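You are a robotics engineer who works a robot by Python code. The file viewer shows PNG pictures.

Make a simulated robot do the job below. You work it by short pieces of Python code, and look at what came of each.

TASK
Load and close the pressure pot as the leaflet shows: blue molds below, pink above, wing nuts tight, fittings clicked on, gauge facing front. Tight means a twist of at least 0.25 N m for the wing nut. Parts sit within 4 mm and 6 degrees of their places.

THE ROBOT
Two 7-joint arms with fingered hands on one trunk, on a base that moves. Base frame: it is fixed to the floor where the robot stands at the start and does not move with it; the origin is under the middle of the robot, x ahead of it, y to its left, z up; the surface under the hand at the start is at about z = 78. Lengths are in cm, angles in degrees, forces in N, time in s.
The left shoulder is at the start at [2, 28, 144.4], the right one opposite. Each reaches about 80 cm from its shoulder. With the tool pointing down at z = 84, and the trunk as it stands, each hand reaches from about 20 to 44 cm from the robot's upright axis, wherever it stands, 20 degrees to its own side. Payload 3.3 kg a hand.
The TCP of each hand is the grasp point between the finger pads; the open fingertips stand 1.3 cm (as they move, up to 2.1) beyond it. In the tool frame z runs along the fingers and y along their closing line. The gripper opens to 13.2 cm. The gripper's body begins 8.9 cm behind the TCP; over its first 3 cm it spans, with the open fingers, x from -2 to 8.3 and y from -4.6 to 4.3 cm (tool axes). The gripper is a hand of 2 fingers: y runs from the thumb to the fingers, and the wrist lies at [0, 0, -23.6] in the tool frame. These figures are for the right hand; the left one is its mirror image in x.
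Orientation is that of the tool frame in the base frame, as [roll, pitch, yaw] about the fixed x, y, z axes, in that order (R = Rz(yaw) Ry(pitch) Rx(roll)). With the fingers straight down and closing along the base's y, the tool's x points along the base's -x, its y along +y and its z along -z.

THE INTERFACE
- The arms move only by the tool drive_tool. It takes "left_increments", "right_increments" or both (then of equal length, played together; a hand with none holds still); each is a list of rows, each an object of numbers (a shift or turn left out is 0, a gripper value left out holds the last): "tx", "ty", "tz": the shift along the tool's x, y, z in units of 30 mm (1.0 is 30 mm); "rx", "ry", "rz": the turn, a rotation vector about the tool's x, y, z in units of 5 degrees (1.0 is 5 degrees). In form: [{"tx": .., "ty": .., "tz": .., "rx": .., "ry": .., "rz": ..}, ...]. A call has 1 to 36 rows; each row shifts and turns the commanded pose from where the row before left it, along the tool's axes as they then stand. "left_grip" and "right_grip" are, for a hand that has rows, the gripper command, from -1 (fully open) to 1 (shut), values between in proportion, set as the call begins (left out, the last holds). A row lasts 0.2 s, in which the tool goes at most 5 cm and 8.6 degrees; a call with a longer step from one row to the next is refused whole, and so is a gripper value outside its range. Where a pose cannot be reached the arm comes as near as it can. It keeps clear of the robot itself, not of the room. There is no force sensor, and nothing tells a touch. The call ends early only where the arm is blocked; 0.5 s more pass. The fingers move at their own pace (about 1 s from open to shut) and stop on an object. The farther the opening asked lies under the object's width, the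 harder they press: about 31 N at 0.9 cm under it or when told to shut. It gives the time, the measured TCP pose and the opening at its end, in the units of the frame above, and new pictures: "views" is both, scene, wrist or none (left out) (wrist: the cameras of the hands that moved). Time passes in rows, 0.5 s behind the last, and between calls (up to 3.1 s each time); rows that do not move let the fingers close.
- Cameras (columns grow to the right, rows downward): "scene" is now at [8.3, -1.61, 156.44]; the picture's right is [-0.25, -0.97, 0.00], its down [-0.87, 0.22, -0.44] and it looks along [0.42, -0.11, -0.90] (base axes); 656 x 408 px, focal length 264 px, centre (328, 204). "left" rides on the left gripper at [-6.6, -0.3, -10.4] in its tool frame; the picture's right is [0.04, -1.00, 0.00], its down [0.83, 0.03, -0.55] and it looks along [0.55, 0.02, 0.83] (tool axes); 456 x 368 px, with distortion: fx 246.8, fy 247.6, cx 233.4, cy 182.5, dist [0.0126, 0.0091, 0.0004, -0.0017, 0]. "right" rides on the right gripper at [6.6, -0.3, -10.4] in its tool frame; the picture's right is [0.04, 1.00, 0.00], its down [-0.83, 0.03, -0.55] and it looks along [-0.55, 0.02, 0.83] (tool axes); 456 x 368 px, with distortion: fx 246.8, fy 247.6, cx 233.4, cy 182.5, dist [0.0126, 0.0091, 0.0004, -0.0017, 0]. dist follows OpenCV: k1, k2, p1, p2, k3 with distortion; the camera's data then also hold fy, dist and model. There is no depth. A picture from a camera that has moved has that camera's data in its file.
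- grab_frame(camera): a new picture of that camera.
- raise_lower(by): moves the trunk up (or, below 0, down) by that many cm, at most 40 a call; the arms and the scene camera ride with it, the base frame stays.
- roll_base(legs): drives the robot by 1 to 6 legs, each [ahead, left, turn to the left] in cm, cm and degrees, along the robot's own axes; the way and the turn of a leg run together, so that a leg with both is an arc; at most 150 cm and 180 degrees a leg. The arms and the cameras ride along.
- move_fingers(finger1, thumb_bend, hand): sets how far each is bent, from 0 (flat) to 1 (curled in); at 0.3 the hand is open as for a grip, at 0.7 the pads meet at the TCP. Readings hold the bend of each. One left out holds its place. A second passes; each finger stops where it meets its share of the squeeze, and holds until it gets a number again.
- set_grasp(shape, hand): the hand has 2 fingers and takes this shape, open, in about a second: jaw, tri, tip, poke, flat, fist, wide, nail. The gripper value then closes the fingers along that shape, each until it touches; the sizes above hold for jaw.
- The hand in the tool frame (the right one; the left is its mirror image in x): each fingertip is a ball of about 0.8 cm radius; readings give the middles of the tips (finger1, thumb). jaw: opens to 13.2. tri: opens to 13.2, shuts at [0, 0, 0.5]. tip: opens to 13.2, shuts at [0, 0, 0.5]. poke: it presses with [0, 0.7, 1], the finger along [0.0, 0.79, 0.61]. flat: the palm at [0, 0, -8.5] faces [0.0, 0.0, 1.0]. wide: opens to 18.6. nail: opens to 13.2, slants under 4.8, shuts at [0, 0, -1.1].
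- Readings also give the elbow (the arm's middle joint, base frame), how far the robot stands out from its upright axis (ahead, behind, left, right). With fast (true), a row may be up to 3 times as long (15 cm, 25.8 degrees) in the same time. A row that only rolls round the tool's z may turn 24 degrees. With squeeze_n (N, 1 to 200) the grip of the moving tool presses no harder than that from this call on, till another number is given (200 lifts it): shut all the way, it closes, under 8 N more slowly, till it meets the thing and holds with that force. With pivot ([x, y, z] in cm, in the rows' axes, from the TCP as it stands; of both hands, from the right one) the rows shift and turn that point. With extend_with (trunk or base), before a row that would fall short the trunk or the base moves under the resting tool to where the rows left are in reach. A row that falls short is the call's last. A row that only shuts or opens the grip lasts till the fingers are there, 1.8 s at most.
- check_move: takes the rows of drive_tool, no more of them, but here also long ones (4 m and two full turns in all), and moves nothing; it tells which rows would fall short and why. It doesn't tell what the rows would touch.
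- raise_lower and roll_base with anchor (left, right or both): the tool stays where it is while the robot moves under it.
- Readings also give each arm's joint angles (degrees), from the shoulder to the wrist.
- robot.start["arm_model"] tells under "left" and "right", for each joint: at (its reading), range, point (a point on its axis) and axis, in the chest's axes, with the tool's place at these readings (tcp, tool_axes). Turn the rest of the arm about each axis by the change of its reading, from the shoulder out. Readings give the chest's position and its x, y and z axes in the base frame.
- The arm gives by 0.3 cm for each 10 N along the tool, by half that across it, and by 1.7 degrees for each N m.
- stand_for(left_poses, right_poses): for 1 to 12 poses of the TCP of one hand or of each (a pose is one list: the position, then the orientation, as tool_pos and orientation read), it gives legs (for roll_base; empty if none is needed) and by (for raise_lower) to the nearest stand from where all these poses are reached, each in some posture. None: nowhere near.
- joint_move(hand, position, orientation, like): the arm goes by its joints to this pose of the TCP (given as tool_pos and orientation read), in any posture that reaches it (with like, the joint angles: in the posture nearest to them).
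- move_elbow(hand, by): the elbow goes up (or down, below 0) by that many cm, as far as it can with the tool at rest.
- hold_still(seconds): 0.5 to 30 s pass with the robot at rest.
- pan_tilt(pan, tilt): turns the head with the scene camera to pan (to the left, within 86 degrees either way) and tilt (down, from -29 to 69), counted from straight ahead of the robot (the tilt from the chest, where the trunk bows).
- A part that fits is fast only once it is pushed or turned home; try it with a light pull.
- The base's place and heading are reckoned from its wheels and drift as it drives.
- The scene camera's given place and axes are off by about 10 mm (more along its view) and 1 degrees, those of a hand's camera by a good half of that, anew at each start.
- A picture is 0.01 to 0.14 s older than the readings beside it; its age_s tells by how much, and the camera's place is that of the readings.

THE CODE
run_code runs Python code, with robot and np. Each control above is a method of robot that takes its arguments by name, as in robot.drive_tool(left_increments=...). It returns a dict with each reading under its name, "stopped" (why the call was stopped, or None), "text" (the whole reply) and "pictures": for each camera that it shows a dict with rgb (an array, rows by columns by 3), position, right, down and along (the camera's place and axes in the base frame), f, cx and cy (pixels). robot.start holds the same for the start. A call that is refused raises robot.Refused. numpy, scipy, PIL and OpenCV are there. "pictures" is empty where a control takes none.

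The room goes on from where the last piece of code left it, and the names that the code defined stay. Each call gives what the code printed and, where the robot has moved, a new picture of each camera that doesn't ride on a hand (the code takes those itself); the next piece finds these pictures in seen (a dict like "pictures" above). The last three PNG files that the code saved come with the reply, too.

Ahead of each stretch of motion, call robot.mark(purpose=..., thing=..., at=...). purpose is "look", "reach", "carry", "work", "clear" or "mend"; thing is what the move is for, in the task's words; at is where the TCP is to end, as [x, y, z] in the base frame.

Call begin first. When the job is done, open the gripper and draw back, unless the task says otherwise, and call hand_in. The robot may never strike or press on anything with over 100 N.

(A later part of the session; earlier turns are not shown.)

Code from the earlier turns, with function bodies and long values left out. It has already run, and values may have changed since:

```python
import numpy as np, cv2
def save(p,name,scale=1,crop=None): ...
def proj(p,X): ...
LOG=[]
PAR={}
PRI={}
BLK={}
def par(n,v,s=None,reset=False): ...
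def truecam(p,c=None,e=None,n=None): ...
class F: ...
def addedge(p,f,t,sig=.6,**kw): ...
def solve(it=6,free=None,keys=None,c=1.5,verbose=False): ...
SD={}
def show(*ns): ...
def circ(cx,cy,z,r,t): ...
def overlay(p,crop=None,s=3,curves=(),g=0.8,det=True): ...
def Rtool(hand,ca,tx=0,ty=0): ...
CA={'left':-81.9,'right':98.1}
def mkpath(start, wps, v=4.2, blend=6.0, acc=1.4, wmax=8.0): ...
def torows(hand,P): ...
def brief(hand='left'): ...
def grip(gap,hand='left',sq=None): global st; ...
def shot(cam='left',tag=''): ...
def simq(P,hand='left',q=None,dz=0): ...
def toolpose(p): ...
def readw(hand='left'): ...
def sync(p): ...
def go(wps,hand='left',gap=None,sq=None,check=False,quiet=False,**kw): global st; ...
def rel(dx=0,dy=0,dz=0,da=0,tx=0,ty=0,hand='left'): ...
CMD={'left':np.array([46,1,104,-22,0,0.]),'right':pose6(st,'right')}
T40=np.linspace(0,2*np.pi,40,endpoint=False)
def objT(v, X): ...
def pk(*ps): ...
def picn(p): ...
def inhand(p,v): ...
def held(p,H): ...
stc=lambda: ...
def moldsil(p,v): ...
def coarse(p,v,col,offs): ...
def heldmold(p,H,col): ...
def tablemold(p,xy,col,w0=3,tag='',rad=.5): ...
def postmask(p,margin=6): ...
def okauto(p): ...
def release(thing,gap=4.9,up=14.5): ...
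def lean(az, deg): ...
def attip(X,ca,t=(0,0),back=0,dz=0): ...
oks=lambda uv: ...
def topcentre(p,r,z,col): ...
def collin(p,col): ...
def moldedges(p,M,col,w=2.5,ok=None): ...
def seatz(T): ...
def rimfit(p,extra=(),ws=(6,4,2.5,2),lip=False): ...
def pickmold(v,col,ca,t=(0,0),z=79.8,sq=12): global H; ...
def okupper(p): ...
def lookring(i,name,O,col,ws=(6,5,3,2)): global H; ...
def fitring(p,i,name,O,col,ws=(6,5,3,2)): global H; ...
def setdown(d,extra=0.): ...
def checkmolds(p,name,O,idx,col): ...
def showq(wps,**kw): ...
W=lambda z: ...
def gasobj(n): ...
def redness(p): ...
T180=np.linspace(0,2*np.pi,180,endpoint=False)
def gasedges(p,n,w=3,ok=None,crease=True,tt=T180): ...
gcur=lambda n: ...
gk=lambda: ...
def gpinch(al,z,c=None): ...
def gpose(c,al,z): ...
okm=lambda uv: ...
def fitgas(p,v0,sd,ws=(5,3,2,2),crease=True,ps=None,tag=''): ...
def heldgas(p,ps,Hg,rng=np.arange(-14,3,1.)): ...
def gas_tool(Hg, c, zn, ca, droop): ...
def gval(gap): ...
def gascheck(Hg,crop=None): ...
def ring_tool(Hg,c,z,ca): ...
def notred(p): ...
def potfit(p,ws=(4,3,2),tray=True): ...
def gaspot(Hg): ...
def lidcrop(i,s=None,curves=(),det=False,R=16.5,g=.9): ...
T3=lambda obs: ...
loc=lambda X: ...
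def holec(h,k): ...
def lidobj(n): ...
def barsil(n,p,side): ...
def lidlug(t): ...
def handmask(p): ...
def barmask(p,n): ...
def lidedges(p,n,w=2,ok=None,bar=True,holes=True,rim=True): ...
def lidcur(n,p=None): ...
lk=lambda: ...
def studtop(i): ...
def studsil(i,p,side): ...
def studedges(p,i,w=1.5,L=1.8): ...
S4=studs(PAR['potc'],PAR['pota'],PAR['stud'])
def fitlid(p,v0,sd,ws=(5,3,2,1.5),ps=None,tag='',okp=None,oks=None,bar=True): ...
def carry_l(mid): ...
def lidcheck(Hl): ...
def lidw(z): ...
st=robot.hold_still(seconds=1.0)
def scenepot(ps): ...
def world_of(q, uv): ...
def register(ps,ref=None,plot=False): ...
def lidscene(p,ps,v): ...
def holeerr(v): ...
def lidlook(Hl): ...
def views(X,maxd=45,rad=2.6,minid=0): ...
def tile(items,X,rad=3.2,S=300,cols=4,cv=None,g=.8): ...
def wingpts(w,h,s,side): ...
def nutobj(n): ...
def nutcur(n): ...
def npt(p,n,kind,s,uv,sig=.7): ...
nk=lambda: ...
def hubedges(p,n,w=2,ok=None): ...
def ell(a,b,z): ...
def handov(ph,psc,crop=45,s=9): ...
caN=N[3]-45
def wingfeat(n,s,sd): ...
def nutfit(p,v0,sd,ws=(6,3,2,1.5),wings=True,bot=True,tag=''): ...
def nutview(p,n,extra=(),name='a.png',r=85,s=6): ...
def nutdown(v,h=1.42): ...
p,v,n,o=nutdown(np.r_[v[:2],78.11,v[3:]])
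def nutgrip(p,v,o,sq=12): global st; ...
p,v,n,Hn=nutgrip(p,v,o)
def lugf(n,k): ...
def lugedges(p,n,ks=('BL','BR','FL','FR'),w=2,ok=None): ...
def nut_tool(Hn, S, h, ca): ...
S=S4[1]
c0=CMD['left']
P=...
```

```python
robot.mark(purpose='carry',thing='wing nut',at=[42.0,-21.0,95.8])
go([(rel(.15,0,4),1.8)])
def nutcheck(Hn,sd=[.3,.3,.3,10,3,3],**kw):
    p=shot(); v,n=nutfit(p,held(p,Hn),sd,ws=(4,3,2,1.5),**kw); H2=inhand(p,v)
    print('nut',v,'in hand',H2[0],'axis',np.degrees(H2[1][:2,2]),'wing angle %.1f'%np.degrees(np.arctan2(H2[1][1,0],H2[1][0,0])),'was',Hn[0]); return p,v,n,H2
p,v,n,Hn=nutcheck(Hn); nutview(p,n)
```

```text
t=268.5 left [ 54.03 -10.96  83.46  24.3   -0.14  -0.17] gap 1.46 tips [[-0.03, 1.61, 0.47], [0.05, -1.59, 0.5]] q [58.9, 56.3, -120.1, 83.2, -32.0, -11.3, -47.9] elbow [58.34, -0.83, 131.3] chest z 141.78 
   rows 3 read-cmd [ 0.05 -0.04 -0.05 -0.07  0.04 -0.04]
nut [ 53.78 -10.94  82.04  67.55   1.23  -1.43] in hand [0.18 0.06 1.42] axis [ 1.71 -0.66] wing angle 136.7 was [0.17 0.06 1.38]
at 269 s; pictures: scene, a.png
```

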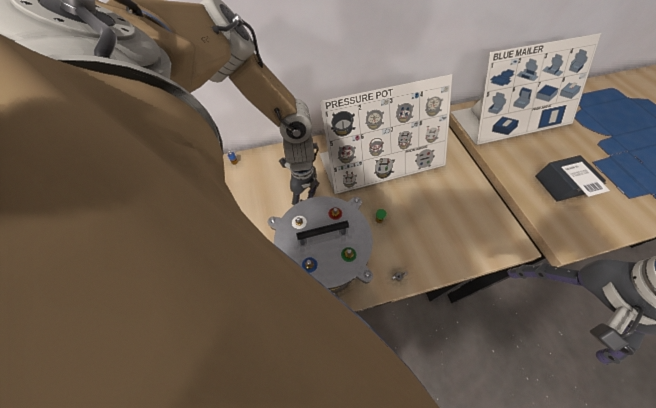

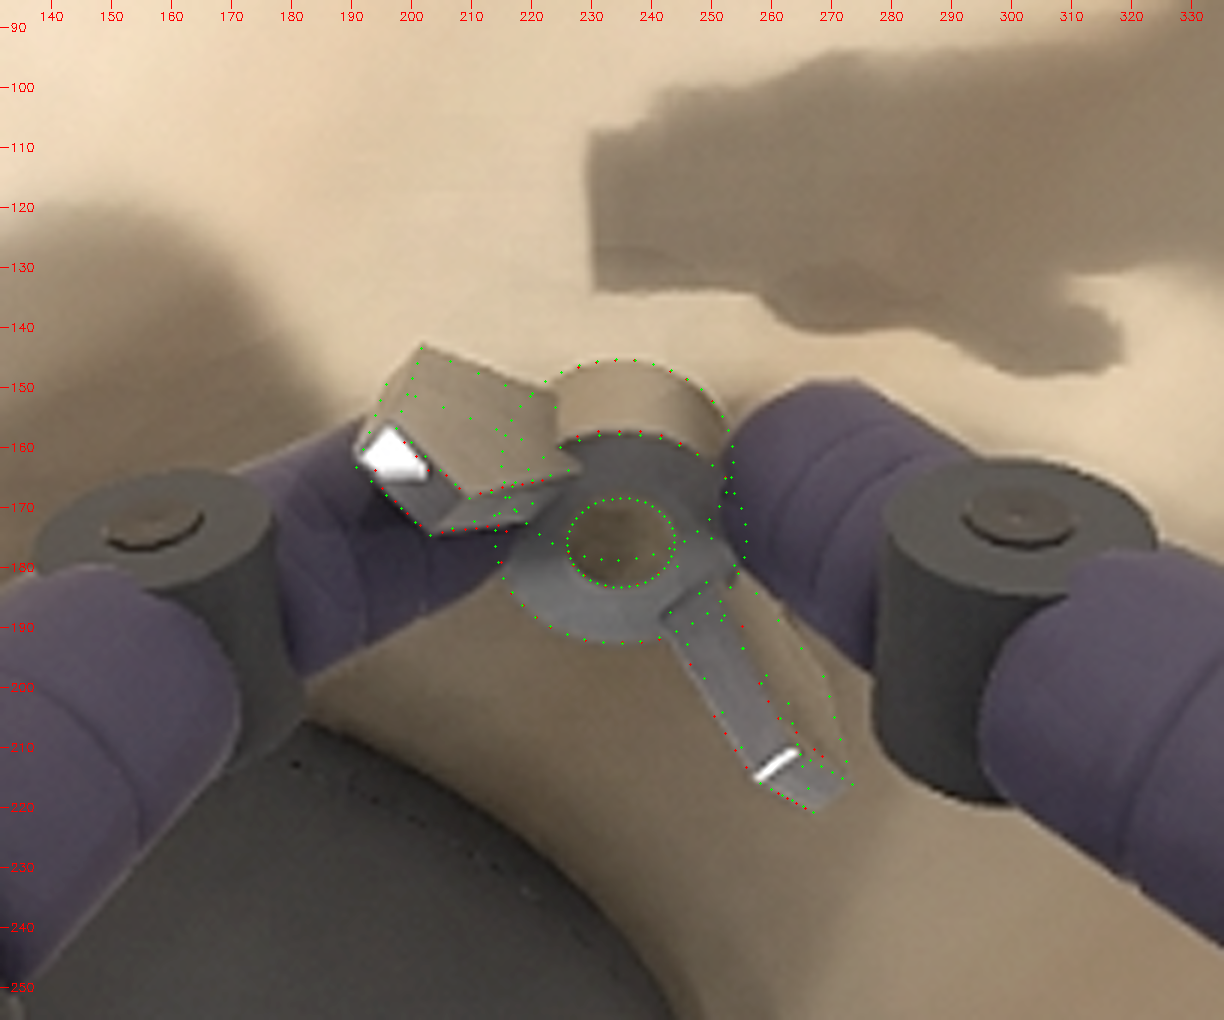

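```python
Hn=(np.array([.17,.06,1.40]),Hn[1]); caS=205
wps=[(rel(.2,0,3),3),np.r_[c0[0]+1.2,c0[1]-.5,93,caN+10,0,0],np.r_[52,-14,99.5,caN+70,0,0],nut_tool(Hn,S,3.8,caS-25),(nut_tool(Hn,S,2.3,caS),4.2)]
go(wps,blend=[2,3,3,2])
def nutmask(p,n):
    q=truecam(p); m=np.zeros(p['rgb'].shape[:2],np.uint8); v=PAR[n]; h=PAR['Nhub']
    parts=[np.r_[circ(0,0,0,h[0],T40),circ(0,0,h[1],h[0],T40)]]+[np.r_[wingpts(PAR['Nwing'],h,s,1),wingpts(PAR['Nwing'],h,s,-1)] for s in(-1,1)]
    for X in parts: cv2.fillConvexPoly(m,cv2.convexHull(np.round(proj(q,objT(v,X))).astype(np.int32)),1)
    m=cv2.dilate(m,np.ones((5,5),np.uint8)); return lambda uv:m[np.clip(uv[:,1],0,367).astype(int),np.clip(uv[:,0],0,455).astype(int)]==0
def lidpose(p,ok=None,ws=(6,4,2,1.5),stud=None,free=()):
    PRI[picn(p)]=(np.zeros(6),np.array([.15,.15,.12,.1,.1,.12]))
    for w in ws:
        lidedges(p,'lidp',w,ok=ok,holes=False); lugedges(p,'lidp',w=min(w,4),ok=ok)
        if stud is not None and w<=2: addedge(p,studtop(stud),T40[::2],w=w,thr=6,pol=0,sig=.4,ok=ok)
        solve(3,free=[picn(p)]+list(free),keys=[k for k in pk(p) if k[1].startswith(('lidp','stop'))])
p,v,n,H2=nutcheck(Hn)
lidpose(p,ok=nutmask(p,n)); print(PAR[picn(p)])
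save(overlay(p,None,3,curves=nutcur(n)[:3]+lidcur('lidp',p)+[studtop(1)(T40[::2]),lugf('lidp','BR')(np.linspace(-1.5,1.5,24))]),'a.png')
```

```text
t=274.2 left [ 41.93 -21.14  97.95 205.     0.27  -0.1 ] gap 1.56 tips [[-0.01, 1.48, 0.53], [0.0, -1.6, 0.4]] q [75.1, 45.4, -100.1, 101.3, -71.6, -14.4, 161.3] elbow [55.65, -7.96, 135.73] chest z 141.7 
   rows 26 read-cmd [ 0.04 -0.16 -0.19  0.03  0.27 -0.1 ]
nut [  42.13  -21.11   96.64 -113.43   -2.71    2.04] in hand [0.18 0.06 1.33] axis [ 3.03 -1.83] wing angle 138.4 was [0.17 0.06 1.4 ]
[ 0.04 -0.01 -0.01 -0.    0.03 -0.04]
at 274 s; pictures: scene, a.png
```

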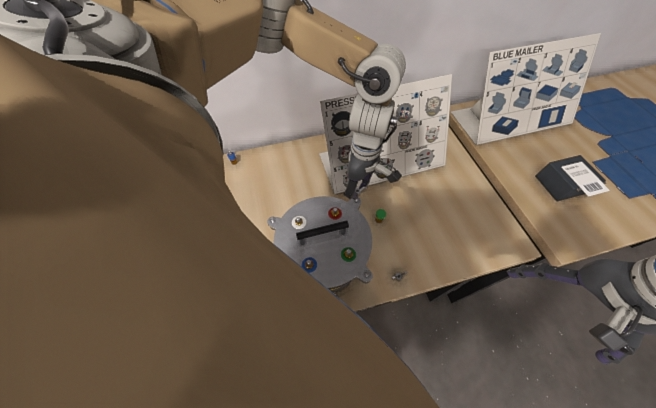

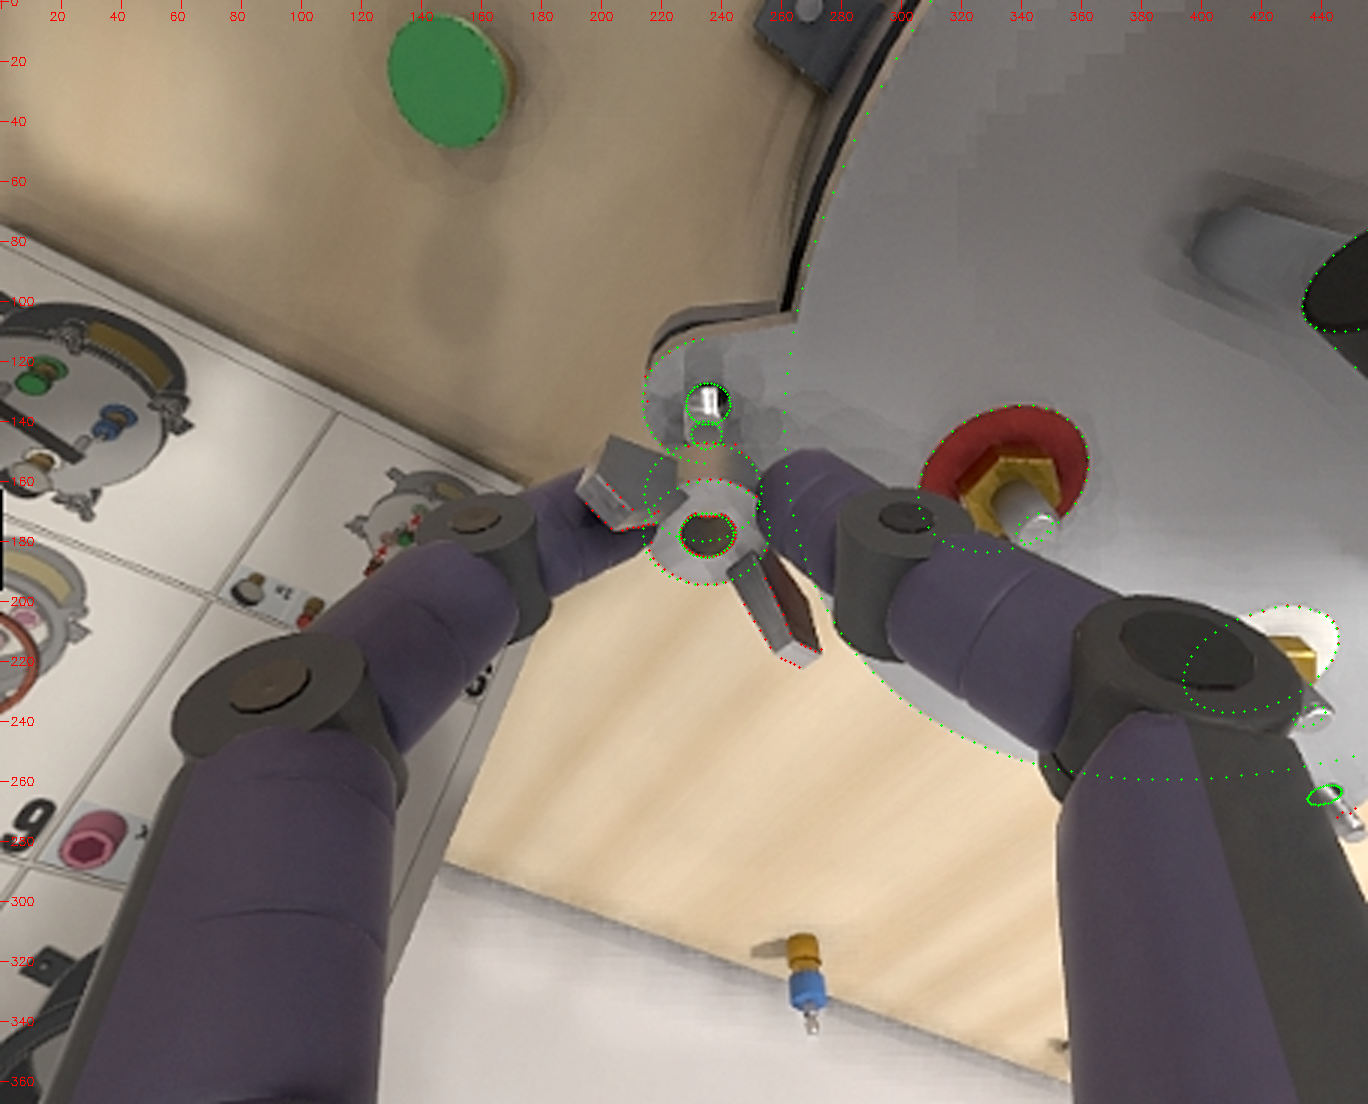

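```python
v,n=nutfit(p,held(p,H2),[.3,.3,.3,10,3,3],ws=(2,2,1.5),tag='b'); print(v,SD[n]); print('stud-nut',S-v[:3])
cv=nutcur(n)+[studtop(1)(T40[::2])]+[studsil(1,p,s)(np.linspace(.1,1.5,8)) for s in(-1,1)]
save(overlay(p,(185,110,285,230),9,curves=cv,g=.8,det=False),'a.png'); save(overlay(p,(185,110,285,230),9,g=.8,det=False),'b.png')
```

```text
[  42.11  -21.08   96.62 -113.36   -2.4     1.95] [0.03 0.02 0.05 0.39 0.58 0.38]
stud-nut [-0.06  0.04 -2.19]
at 274 s; pictures: a.png, b.png
```

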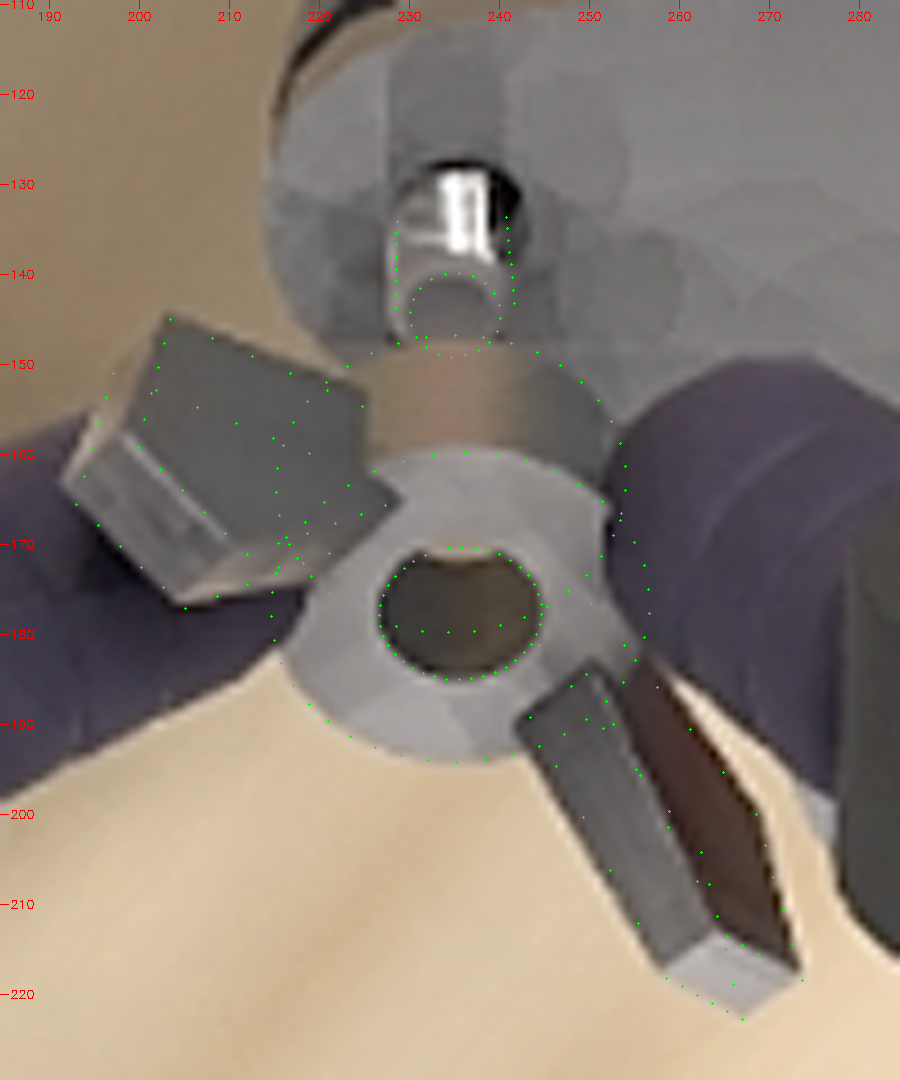

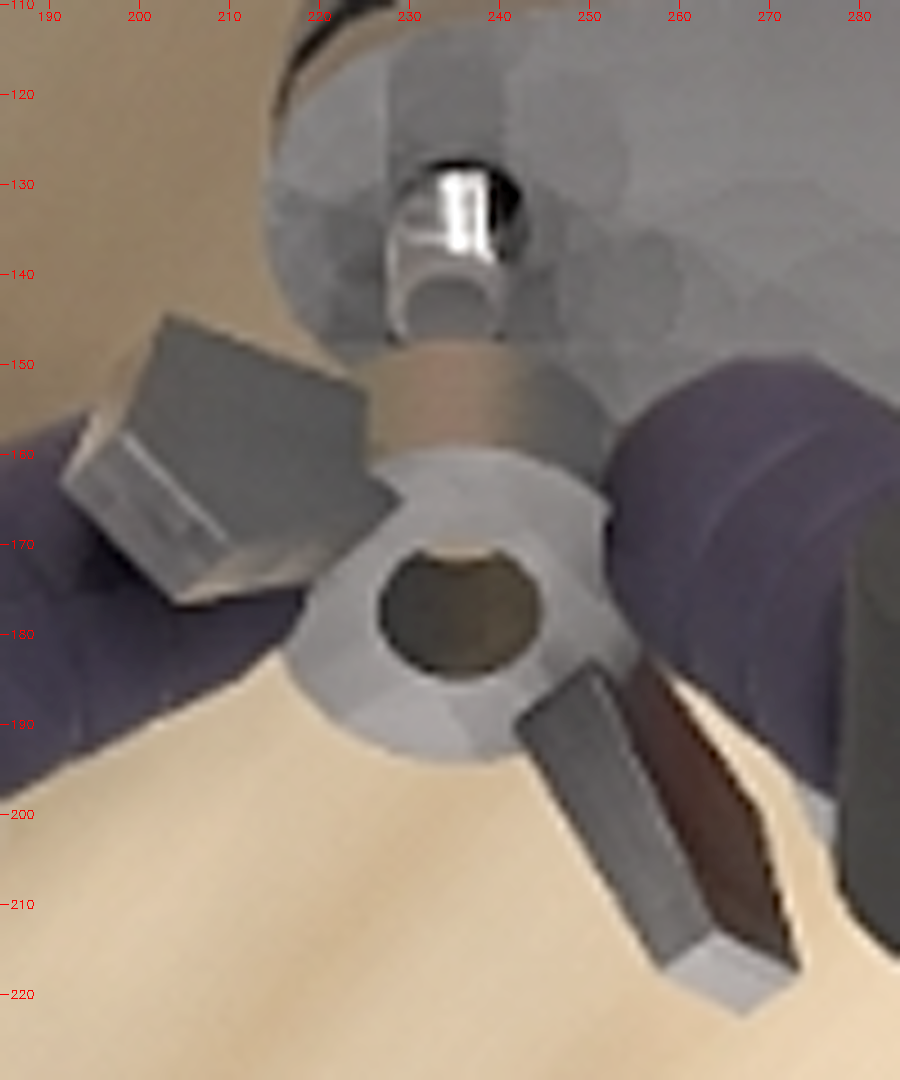

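```python
lidpose(p,ok=nutmask(p,n),ws=(2,1.5,1.5),stud=1,free=['lidp']); print(PAR['lidp'],PAR[picn(p)])
PRI['lidp']=(PAR['lidp'].copy(),np.array([.04,.04,.04,.15,.05,.05]))
v,n=nutfit(p,held(p,H2),[.3,.3,.3,10,2,2],ws=(2,2,1.5),tag='b'); d=S-v[:3]; print('stud-nut',d); Hn=inhand(p,v)
sync(p)
go([(rel(d[0],d[1],d[2]+.25,0,-CMD['left'][4],-CMD['left'][5]),.8)])
def nutstud(Hn,i,sd=[.3,.3,.3,10,2,2],crop=(175,110,295,240)):
    p=shot(); v,n=nutfit(p,held(p,Hn),sd,ws=(4,3,2,1.5)); H2=inhand(p,v); lidpose(p,ok=nutmask(p,n))
    v,n=nutfit(p,held(p,H2),sd,ws=(2,1.5,1.5),tag='b'); H2=inhand(p,v); d=S4[i]-v[:3]
    print('stud-nut',d,'tilt',v[4:],'yaw %.1f'%v[3],'in hand',H2[0],'wing angle %.1f'%np.degrees(np.arctan2(H2[1][1,0],H2[1][0,0])),'pic',PAR[picn(p)])
    k=('BL','BR','FL','FR')[i]
    cv=nutcur(n)+[lugf('lidp',k)(np.linspace(-1.5,1.5,24)),lidobj('lidp')['h'+k](T40[::2]),lidobj('lidp')['rim'](T180)]
    save(overlay(p,crop,8,curves=cv,g=.8,det=False),'a.png'); return p,v,n,H2,d
p,v,n,Hn,d=nutstud(Hn,1)
```

```text
[ 36.52  -8.27  92.93 -11.51   0.02   0.  ] [ 0.08 -0.02 -0.01 -0.01  0.01 -0.01]
stud-nut [-0.04 -0.   -2.18]
sync: seen-cmd [ 0.02 -0.02 -0.18 -0.01  0.23  0.07]  read-cmd [ 0.04 -0.16 -0.19  0.03  0.27 -0.1 ]
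t=275.2 left [ 41.94 -21.    96.16 204.9   -0.32  -0.26] gap 1.56 tips [[-0.01, 1.48, 0.53], [0.0, -1.6, 0.4]] q [72.4, 44.8, -100.8, 98.9, -68.5, -16.4, 159.0] elbow [55.07, -8.03, 134.64] chest z 141.7 
   rows 3 read-cmd [ 0.07  0.    0.13 -0.07 -0.32 -0.26]
stud-nut [-0.09 -0.   -0.27] tilt [-3.26  1.74] yaw -113.7 in hand [0.18 0.06 1.32] wing angle 138.5 pic [ 0.13 -0.07  0.02 -0.   -0.01 -0.01]
at 275 s; pictures: scene, a.png
```

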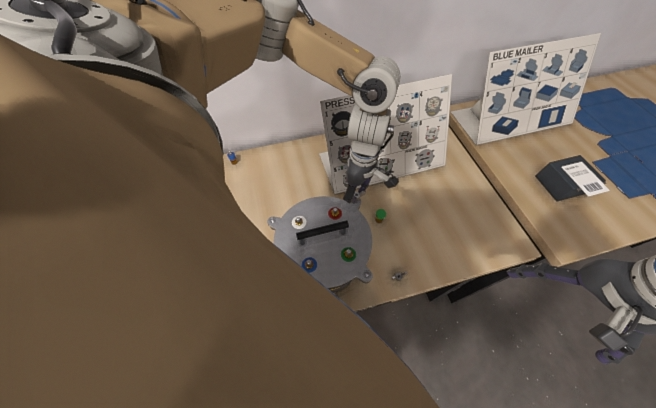

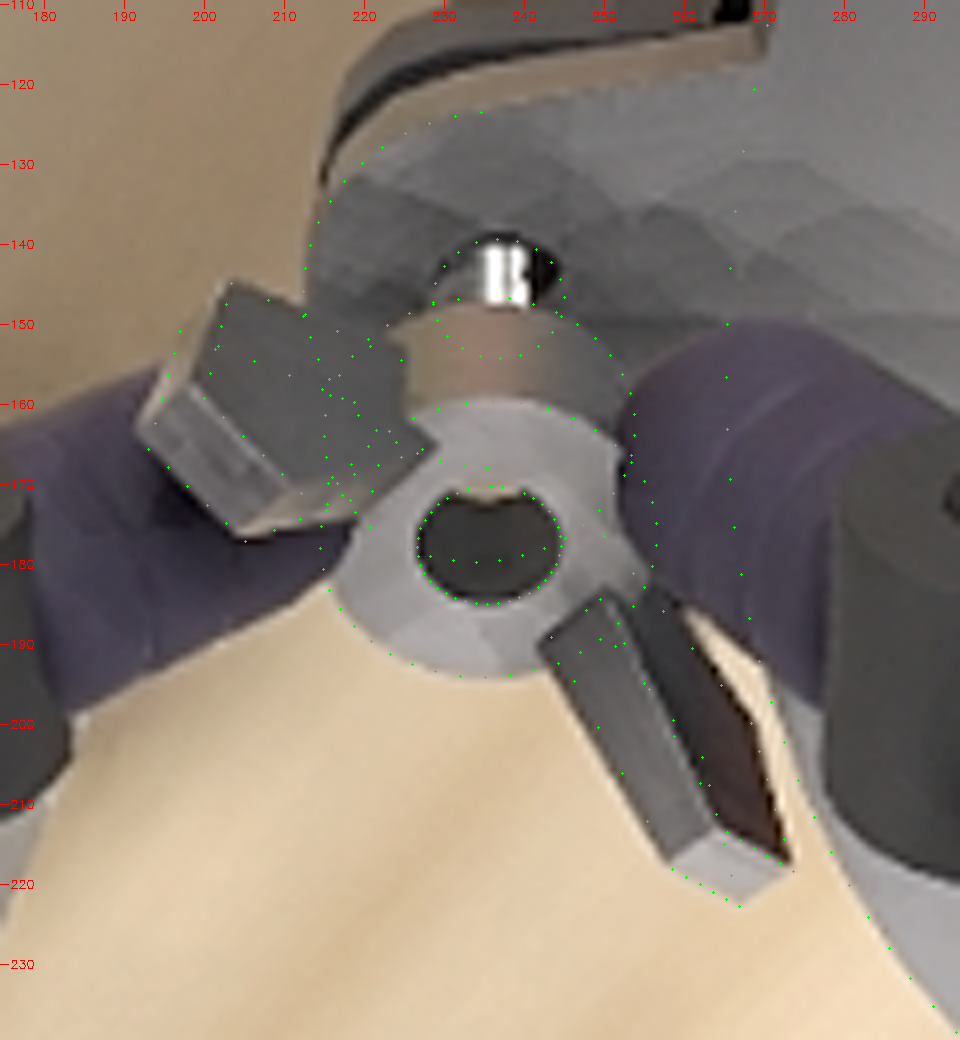

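```python
sync(p)
go([(rel(d[0],d[1],d[2]+.12),.25),(rel(d[0],d[1],d[2]-.33),.2)],blend=.02)
p,v,n,Hn,d=nutstud(Hn,1)
```

```text
sync: seen-cmd [ 0.1   0.03  0.   -0.16 -0.29 -0.16]  read-cmd [ 0.07  0.    0.13 -0.07 -0.32 -0.26]
t=276.1 left [ 41.71 -20.98  95.54 204.9   -0.32  -0.26] gap 1.55 tips [[-0.01, 1.48, 0.53], [0.0, -1.57, 0.41]] q [71.6, 44.3, -100.9, 98.2, -67.8, -16.9, 158.7] elbow [54.91, -8.09, 133.98] chest z 141.7 
   rows 3 read-cmd [-0.17 -0.    0.11  0.09 -0.03 -0.1 ]
stud-nut [0.14 0.03 0.24] tilt [-3.3   1.91] yaw -113.2 in hand [0.15 0.09 1.28] wing angle 138.1 pic [ 0.11 -0.13 -0.04 -0.   -0.01  0.02]
at 276 s; pictures: scene, a.png
```

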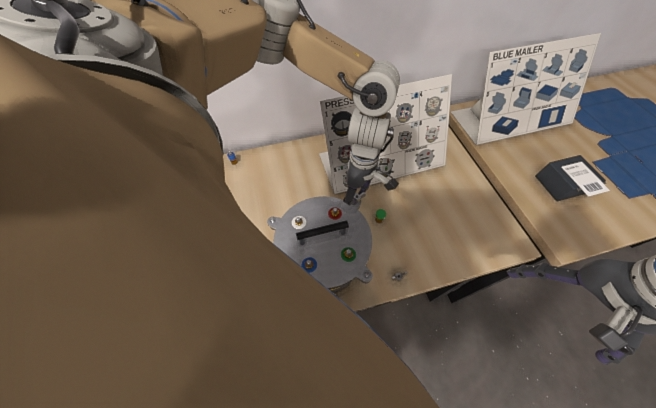

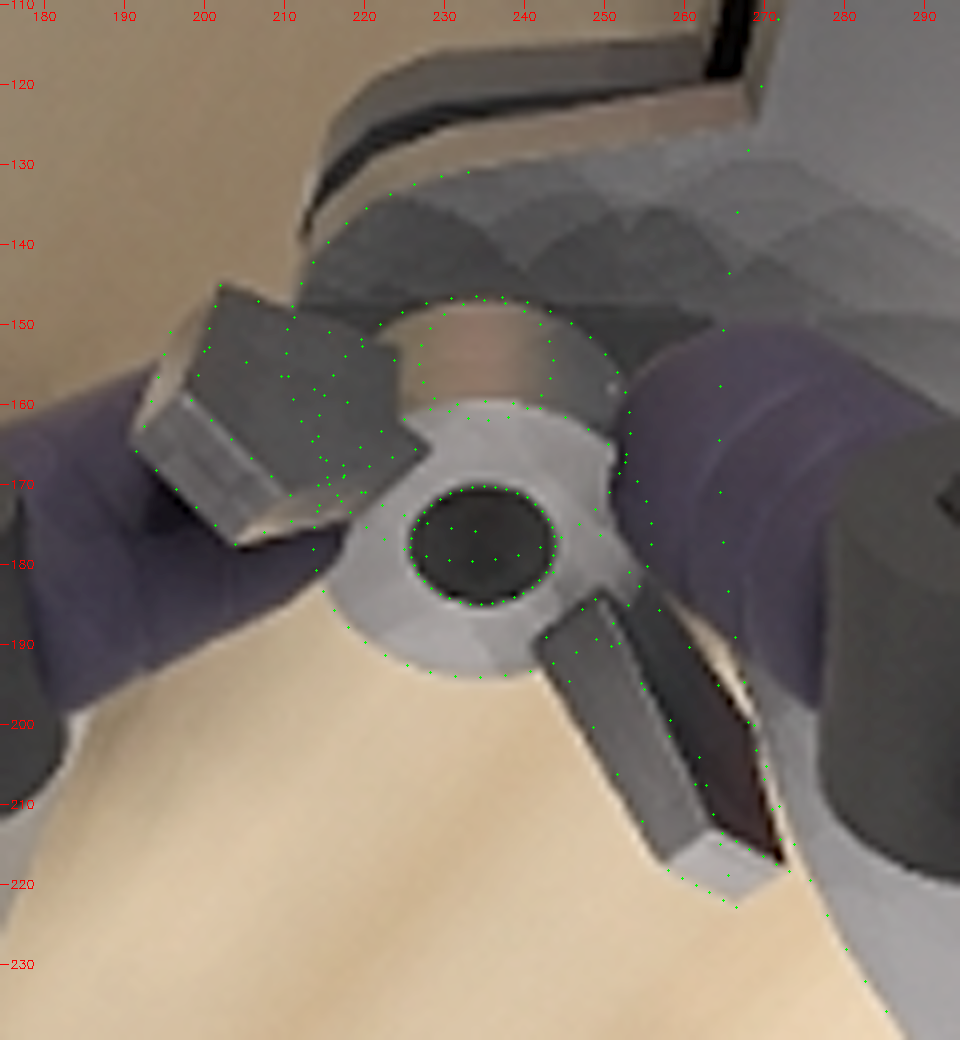

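```python
import inspect
import dis
p,v,n,Hn,d=nutstud(Hn,1)
save(overlay(p,(0,0,456,368),2,curves=[],g=.8,det=False),'b.png')
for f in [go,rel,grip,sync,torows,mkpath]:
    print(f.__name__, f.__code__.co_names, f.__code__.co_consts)
print(readw()); print(st['text'][:2500])
```

```text
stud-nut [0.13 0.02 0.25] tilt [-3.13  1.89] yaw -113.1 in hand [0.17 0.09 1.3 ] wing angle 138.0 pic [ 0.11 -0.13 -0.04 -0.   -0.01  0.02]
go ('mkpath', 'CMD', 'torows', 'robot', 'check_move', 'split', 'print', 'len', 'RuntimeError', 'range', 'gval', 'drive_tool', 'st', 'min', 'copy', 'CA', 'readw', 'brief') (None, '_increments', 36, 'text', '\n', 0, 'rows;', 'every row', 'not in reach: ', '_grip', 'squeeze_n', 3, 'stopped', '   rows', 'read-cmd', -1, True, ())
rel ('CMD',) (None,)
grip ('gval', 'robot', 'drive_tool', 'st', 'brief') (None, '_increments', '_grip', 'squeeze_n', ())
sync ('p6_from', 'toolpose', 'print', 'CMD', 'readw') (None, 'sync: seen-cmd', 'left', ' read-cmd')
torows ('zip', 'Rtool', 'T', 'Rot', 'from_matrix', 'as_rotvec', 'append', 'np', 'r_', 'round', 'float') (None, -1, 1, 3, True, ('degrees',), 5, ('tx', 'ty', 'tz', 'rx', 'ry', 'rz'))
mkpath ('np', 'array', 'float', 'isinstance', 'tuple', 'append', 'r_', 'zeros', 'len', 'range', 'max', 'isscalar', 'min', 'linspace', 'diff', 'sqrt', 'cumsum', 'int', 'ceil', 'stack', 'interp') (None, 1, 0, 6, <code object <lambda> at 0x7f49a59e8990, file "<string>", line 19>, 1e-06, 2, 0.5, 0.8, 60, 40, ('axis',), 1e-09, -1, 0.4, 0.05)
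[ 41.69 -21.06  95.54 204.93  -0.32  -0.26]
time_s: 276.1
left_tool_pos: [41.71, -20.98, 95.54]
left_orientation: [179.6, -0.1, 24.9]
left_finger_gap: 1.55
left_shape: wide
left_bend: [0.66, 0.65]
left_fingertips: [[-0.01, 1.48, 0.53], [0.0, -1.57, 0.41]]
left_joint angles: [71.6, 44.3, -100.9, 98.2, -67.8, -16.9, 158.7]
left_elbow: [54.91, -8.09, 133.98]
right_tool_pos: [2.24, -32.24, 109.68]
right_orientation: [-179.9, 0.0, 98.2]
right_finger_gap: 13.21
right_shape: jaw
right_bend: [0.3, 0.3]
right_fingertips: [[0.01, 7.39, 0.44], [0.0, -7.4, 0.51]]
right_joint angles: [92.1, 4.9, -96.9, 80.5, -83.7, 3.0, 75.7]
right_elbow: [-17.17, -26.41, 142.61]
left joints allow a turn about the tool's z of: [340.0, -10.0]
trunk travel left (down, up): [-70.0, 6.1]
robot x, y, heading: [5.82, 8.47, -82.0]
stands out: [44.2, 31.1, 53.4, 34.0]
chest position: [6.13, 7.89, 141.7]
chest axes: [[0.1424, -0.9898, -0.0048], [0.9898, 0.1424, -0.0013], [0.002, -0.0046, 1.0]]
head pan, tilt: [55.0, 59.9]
at 276 s; pictures: a.png, b.png
```

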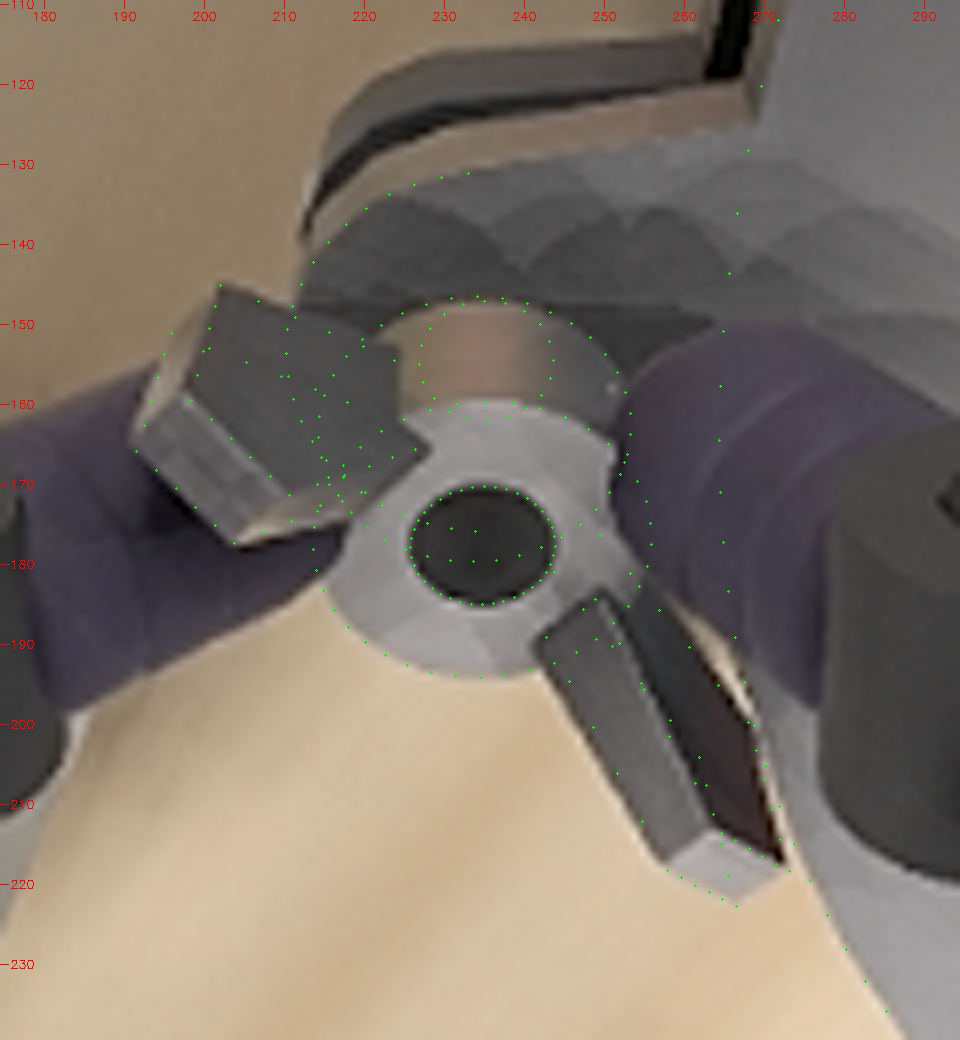

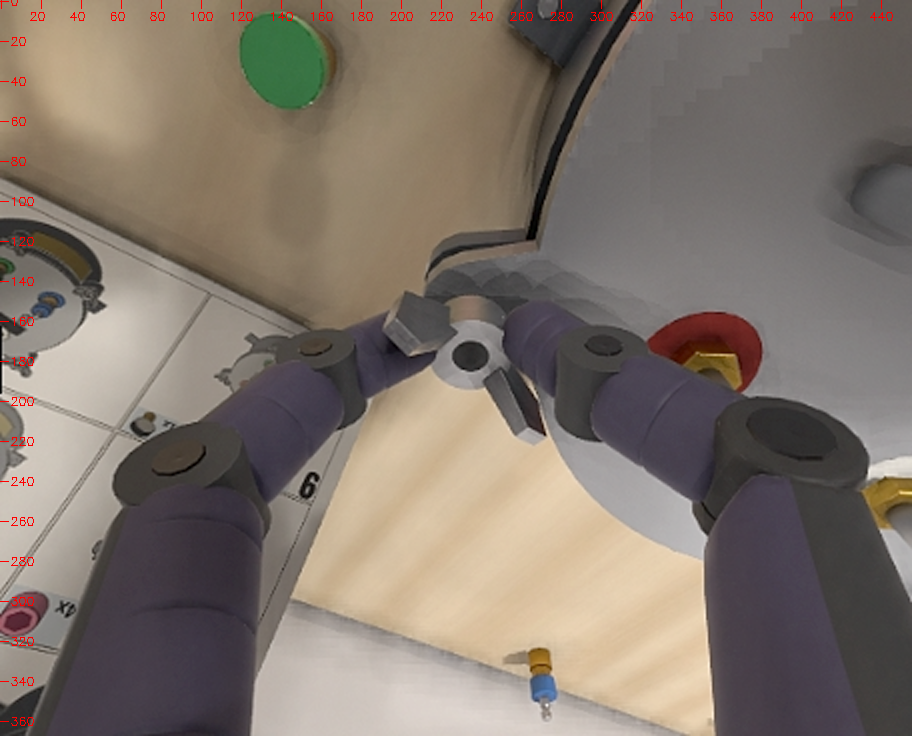

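```python
def helix(deg,dz=0.,o=(0,0),dxy=(0,0),step=20.,ramp=True,start=None):
    # poses turning the tool by deg (ca change) about the vertical through tool point o, sinking dz, shifting dxy in the first rows
    c0=(CMD['left'] if start is None else start).copy(); n=max(1,int(np.ceil(abs(deg)/step+(1 if ramp else 0)-1e-6)))
    w=np.ones(n)
    if ramp and n>2: w[0]=w[-1]=.5
    s=np.r_[0,np.cumsum(w)/w.sum()]; o3=np.array([o[0],o[1],0.]); A=c0[:3]+Rtool('left',*c0[3:])@o3; P=[]
    for k,f in enumerate(s):
        c=c0.copy(); c[3]+=deg*f; g=min(1,k/min(n,2)); c[:3]=A+[dxy[0]*g,dxy[1]*g,dz*f]-Rtool('left',*c[3:])@o3; P.append(c)
    return np.array(P)
def play(P,gap=None,sq=None,fast=True,quiet=False):
    global st
    rows=torows('left',P); kw={'left_increments':rows}
    if gap is not None: kw['left_grip']=gval(gap)
    if sq is not None: kw['squeeze_n']=sq
    if fast: kw['fast']=True
    t0=st['time_s']; st=robot.drive_tool(**kw); CMD['left']=np.array(P[-1]).copy(); CA['left']=CMD['left'][3]
    if not quiet: print('rows',len(rows),'t %.1f'%(st['time_s']-t0),'stopped',st['stopped'],'gap',st['left_finger_gap'],'q7',st['left_joint angles'][6],'read-cmd',readw()-CMD['left'])
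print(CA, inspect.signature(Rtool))
sync(p)
P=helix(-120,0,Hn[0][:2],d[:2]*.8)
print(P); print(torows('left',P))
print(robot.check_move(left_increments=torows('left',helix(-320,0,Hn[0][:2])))['text'])
```

```text
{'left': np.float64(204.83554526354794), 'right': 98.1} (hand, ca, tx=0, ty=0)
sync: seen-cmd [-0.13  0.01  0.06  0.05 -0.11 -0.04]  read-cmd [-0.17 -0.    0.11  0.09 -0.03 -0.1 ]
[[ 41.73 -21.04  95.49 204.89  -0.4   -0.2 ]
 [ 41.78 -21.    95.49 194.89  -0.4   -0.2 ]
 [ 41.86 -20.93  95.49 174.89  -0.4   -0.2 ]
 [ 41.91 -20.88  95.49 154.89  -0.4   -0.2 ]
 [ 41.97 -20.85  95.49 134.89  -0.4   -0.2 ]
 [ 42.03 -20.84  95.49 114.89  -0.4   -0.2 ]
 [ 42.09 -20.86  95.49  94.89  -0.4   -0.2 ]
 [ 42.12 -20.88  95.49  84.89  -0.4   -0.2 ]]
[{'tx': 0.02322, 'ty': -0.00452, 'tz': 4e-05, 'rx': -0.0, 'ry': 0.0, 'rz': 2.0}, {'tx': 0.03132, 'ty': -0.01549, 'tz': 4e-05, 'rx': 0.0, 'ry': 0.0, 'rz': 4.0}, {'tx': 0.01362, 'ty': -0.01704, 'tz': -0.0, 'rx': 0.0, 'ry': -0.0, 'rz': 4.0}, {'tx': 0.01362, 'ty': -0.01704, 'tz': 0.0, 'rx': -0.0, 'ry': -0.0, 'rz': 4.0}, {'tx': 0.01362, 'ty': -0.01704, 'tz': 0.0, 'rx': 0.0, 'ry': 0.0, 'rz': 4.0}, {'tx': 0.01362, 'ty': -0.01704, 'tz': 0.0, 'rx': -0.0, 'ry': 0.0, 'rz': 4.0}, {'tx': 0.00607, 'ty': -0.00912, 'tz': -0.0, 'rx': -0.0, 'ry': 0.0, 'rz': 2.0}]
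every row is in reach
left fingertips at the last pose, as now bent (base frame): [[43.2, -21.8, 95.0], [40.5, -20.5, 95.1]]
at 276 s; pictures: scene
```

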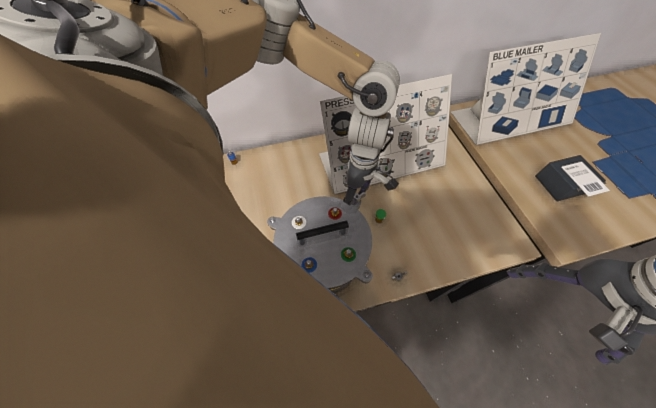

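```python
robot.mark(purpose='work',thing='wing nut',at=[41.9,-21.0,94.0])
play(P)
p,v,n,Hn,d=nutstud(Hn,1)
save(overlay(p,(0,0,456,368),2,curves=[],g=.8,det=False),'b.png')
```

```text
rows 7 t 1.9 stopped None gap 1.56 q7 42.7 read-cmd [-0.06  0.1  -0.18  0.14  0.28  0.01]
stud-nut [-0.08 -0.25  0.33] tilt [11.06 -1.04] yaw 125.6 in hand [0.03 0.11 1.26] wing angle 138.8 pic [-0.03 -0.09 -0.06  0.01  0.02 -0.01]
at 278 s; pictures: scene, a.png, b.png
```

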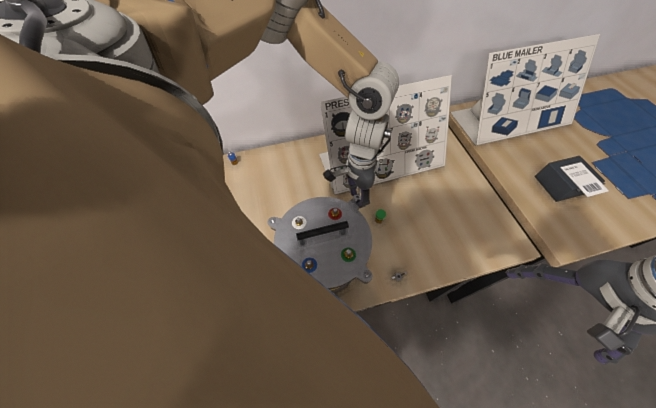

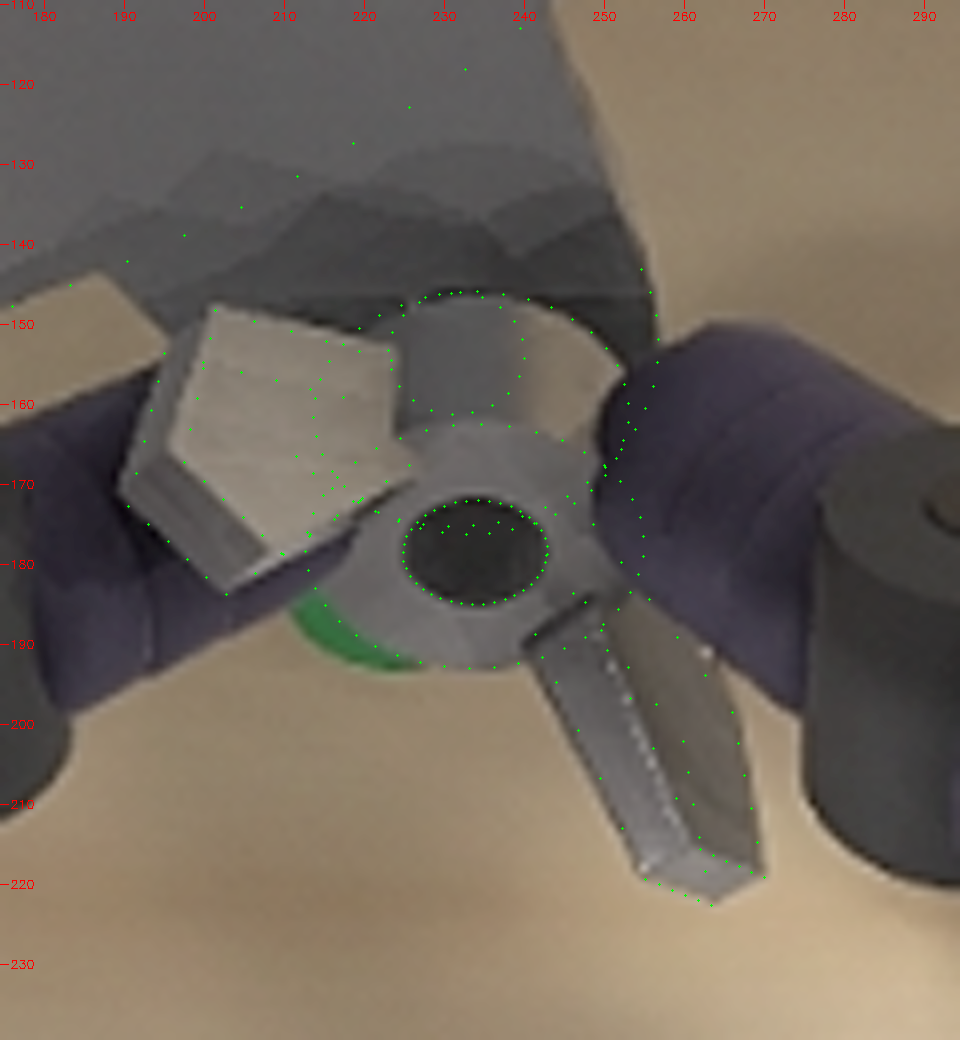

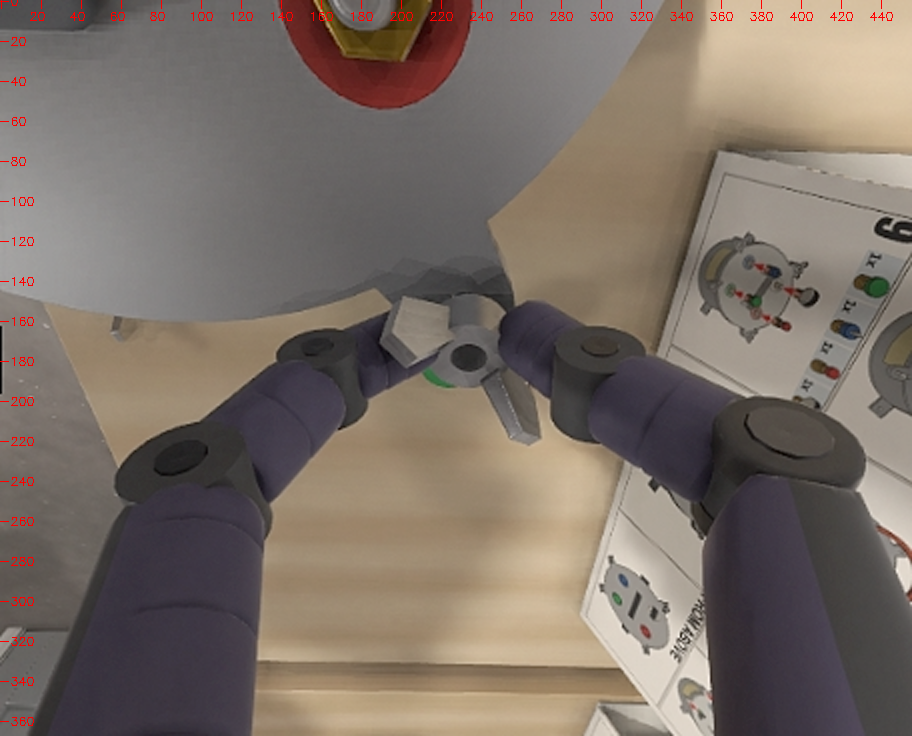

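```python
print(PAR['Nhub'],PAR['Nwing'],PAR['lidp'],S4)
print(v, Hn[0], np.degrees(Hn[1][:2,2]))
print(objT(np.r_[0,0,0,125.6,11,0],np.array([0,0,1.])))
stud=[circ(S4[1][0],S4[1][1],z,.39,T40) for z in (92.93,94.34)]
L=lidobj('lidp')
save(overlay(p,(165,85,305,215),7,curves=stud+[L['rim'](np.linspace(0,2*np.pi,900)),lugf('lidp','BR')(np.linspace(-1.5,1.5,60))],g=.55,det=False),'a.png')
save(overlay(p,(205,130,265,180),16,curves=[],g=.5,det=False),'b.png')
print([k for k in PAR if not k.startswith(('pic','nt'))])
print(st['left_fingertips'],st['left_bend'],st['left_tool_pos'])
```

```text
[0.98 1.19 0.42] [2.26 2.4  1.63 2.54 2.18 1.15 0.2 ] [ 36.52  -8.27  92.93 -11.51   0.02   0.  ] [[ 46.64   1.08  94.44]
 [ 42.05 -21.04  94.44]
 [ 26.63   1.16  94.44]
 [ 23.66 -13.15  94.44]]
[ 42.13 -20.79  94.11 125.56  11.06  -1.04] [0.03 0.11 1.26] [11.14 -0.23]
[ 0.   -0.19  0.98]
['cam_scene', 'ep0', 'cam_left', 'cam_right', 'ep1', 'post', 'sBL', 'sBR', 'sFL', 'sFR', 'hubA', 'hubB', 'b1t', 'n1t', 'lidFR', 'lidFL', 'lidBR', 'p4t', 'b4t', 'b3t', 'b2t', 'p1t', 'n2t', 'bolt', 'potc', 'rimo', 'lipi', 'floor', 'tA', 'tB', 'tdisc', 'thub', 'tring', 'tipr', 'tips1', 'tips6', 'hole', 'tringi', 'pota', 'stud', 'o11', 'o12', 'o14', 'mold', 'b1', 'zt', 'tP', 'm15', 'm16', 'TL', 'm17', 'm18', 'm19', 'm21', 'm20', 'm21p2', 'm20p2', 'm23', 'm24', 'm25', 'tmp', 'm26', 'm27', 'm28', 'm29', 'm30r0', 'm31', 'm32', 'm33', 'm34', 'm35', 'm36r2', 'm37', 'm38', 'm39', 'm40', 'm44r3', 'm44r0', 'm44r2', 'c44', 'c45', 'c36', 'c30', 'c19', 'm46', 'm47', 'm30', 'm36', 'm44', 'm48r3', 'm48r0', 'm48r2', 'o49', 'o50', 'o51', 'o52', 'o53', 'o54', 'TU', 'm55', 'm56', 'm57', 'm58', 'm59', 'm60', 'm61', 'm62r1', 'm31p4', 'm63', 'm64', 'm65', 'm66', 'm67', 'm68r1', 'm68r3', 'm69', 'm70', 'm71', 'm72', 'm73', 'm74',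 'm75r2', 'm76', 'm77', 'm78', 'm79', 'm80', 'm81r0', 'gdim', 'gas', 'ep2', 'm83r1', 'm83r2', 'm83r3', 'gs85', 'gs86', 'gs87', 'gs88', 'gs90', 'gs92', 'gs93', 'gs94', 'gs95', 'gs96', 'gs98', 'gs100', 'gs102', 'gas2', 'gs105', 'gs107', 'gs109', 'gs111', 'gs113', 'gs116', 'gs118', 'gs118h', 'gs118b', 'gs120h', 'gs120b', 'gs122h', 'gs122b', 'gs124h', 'gs124b', 'gs127h', 'gs127b', 'lid', 'Lhole', 'Lrim', 'Lplug', 'Lbar', 'studr', 'ld129', 'ld131', 'ld132', 'ld133', 'ld134', 'lugr', 'ls135', 'ld136', 'ls137', 'ld138', 'ls139', 'ld140', 'ls141', 'Nhub', 'Nwing', 'n1', 'n2', 'n3', 'n4', 'Llug', 'lidp']
[[-0.01, 1.48, 0.53], [-0.07, -1.44, 0.38]] [0.66, 0.65] [42.08, -20.7, 95.31]
at 278 s; pictures: a.png, b.png
```

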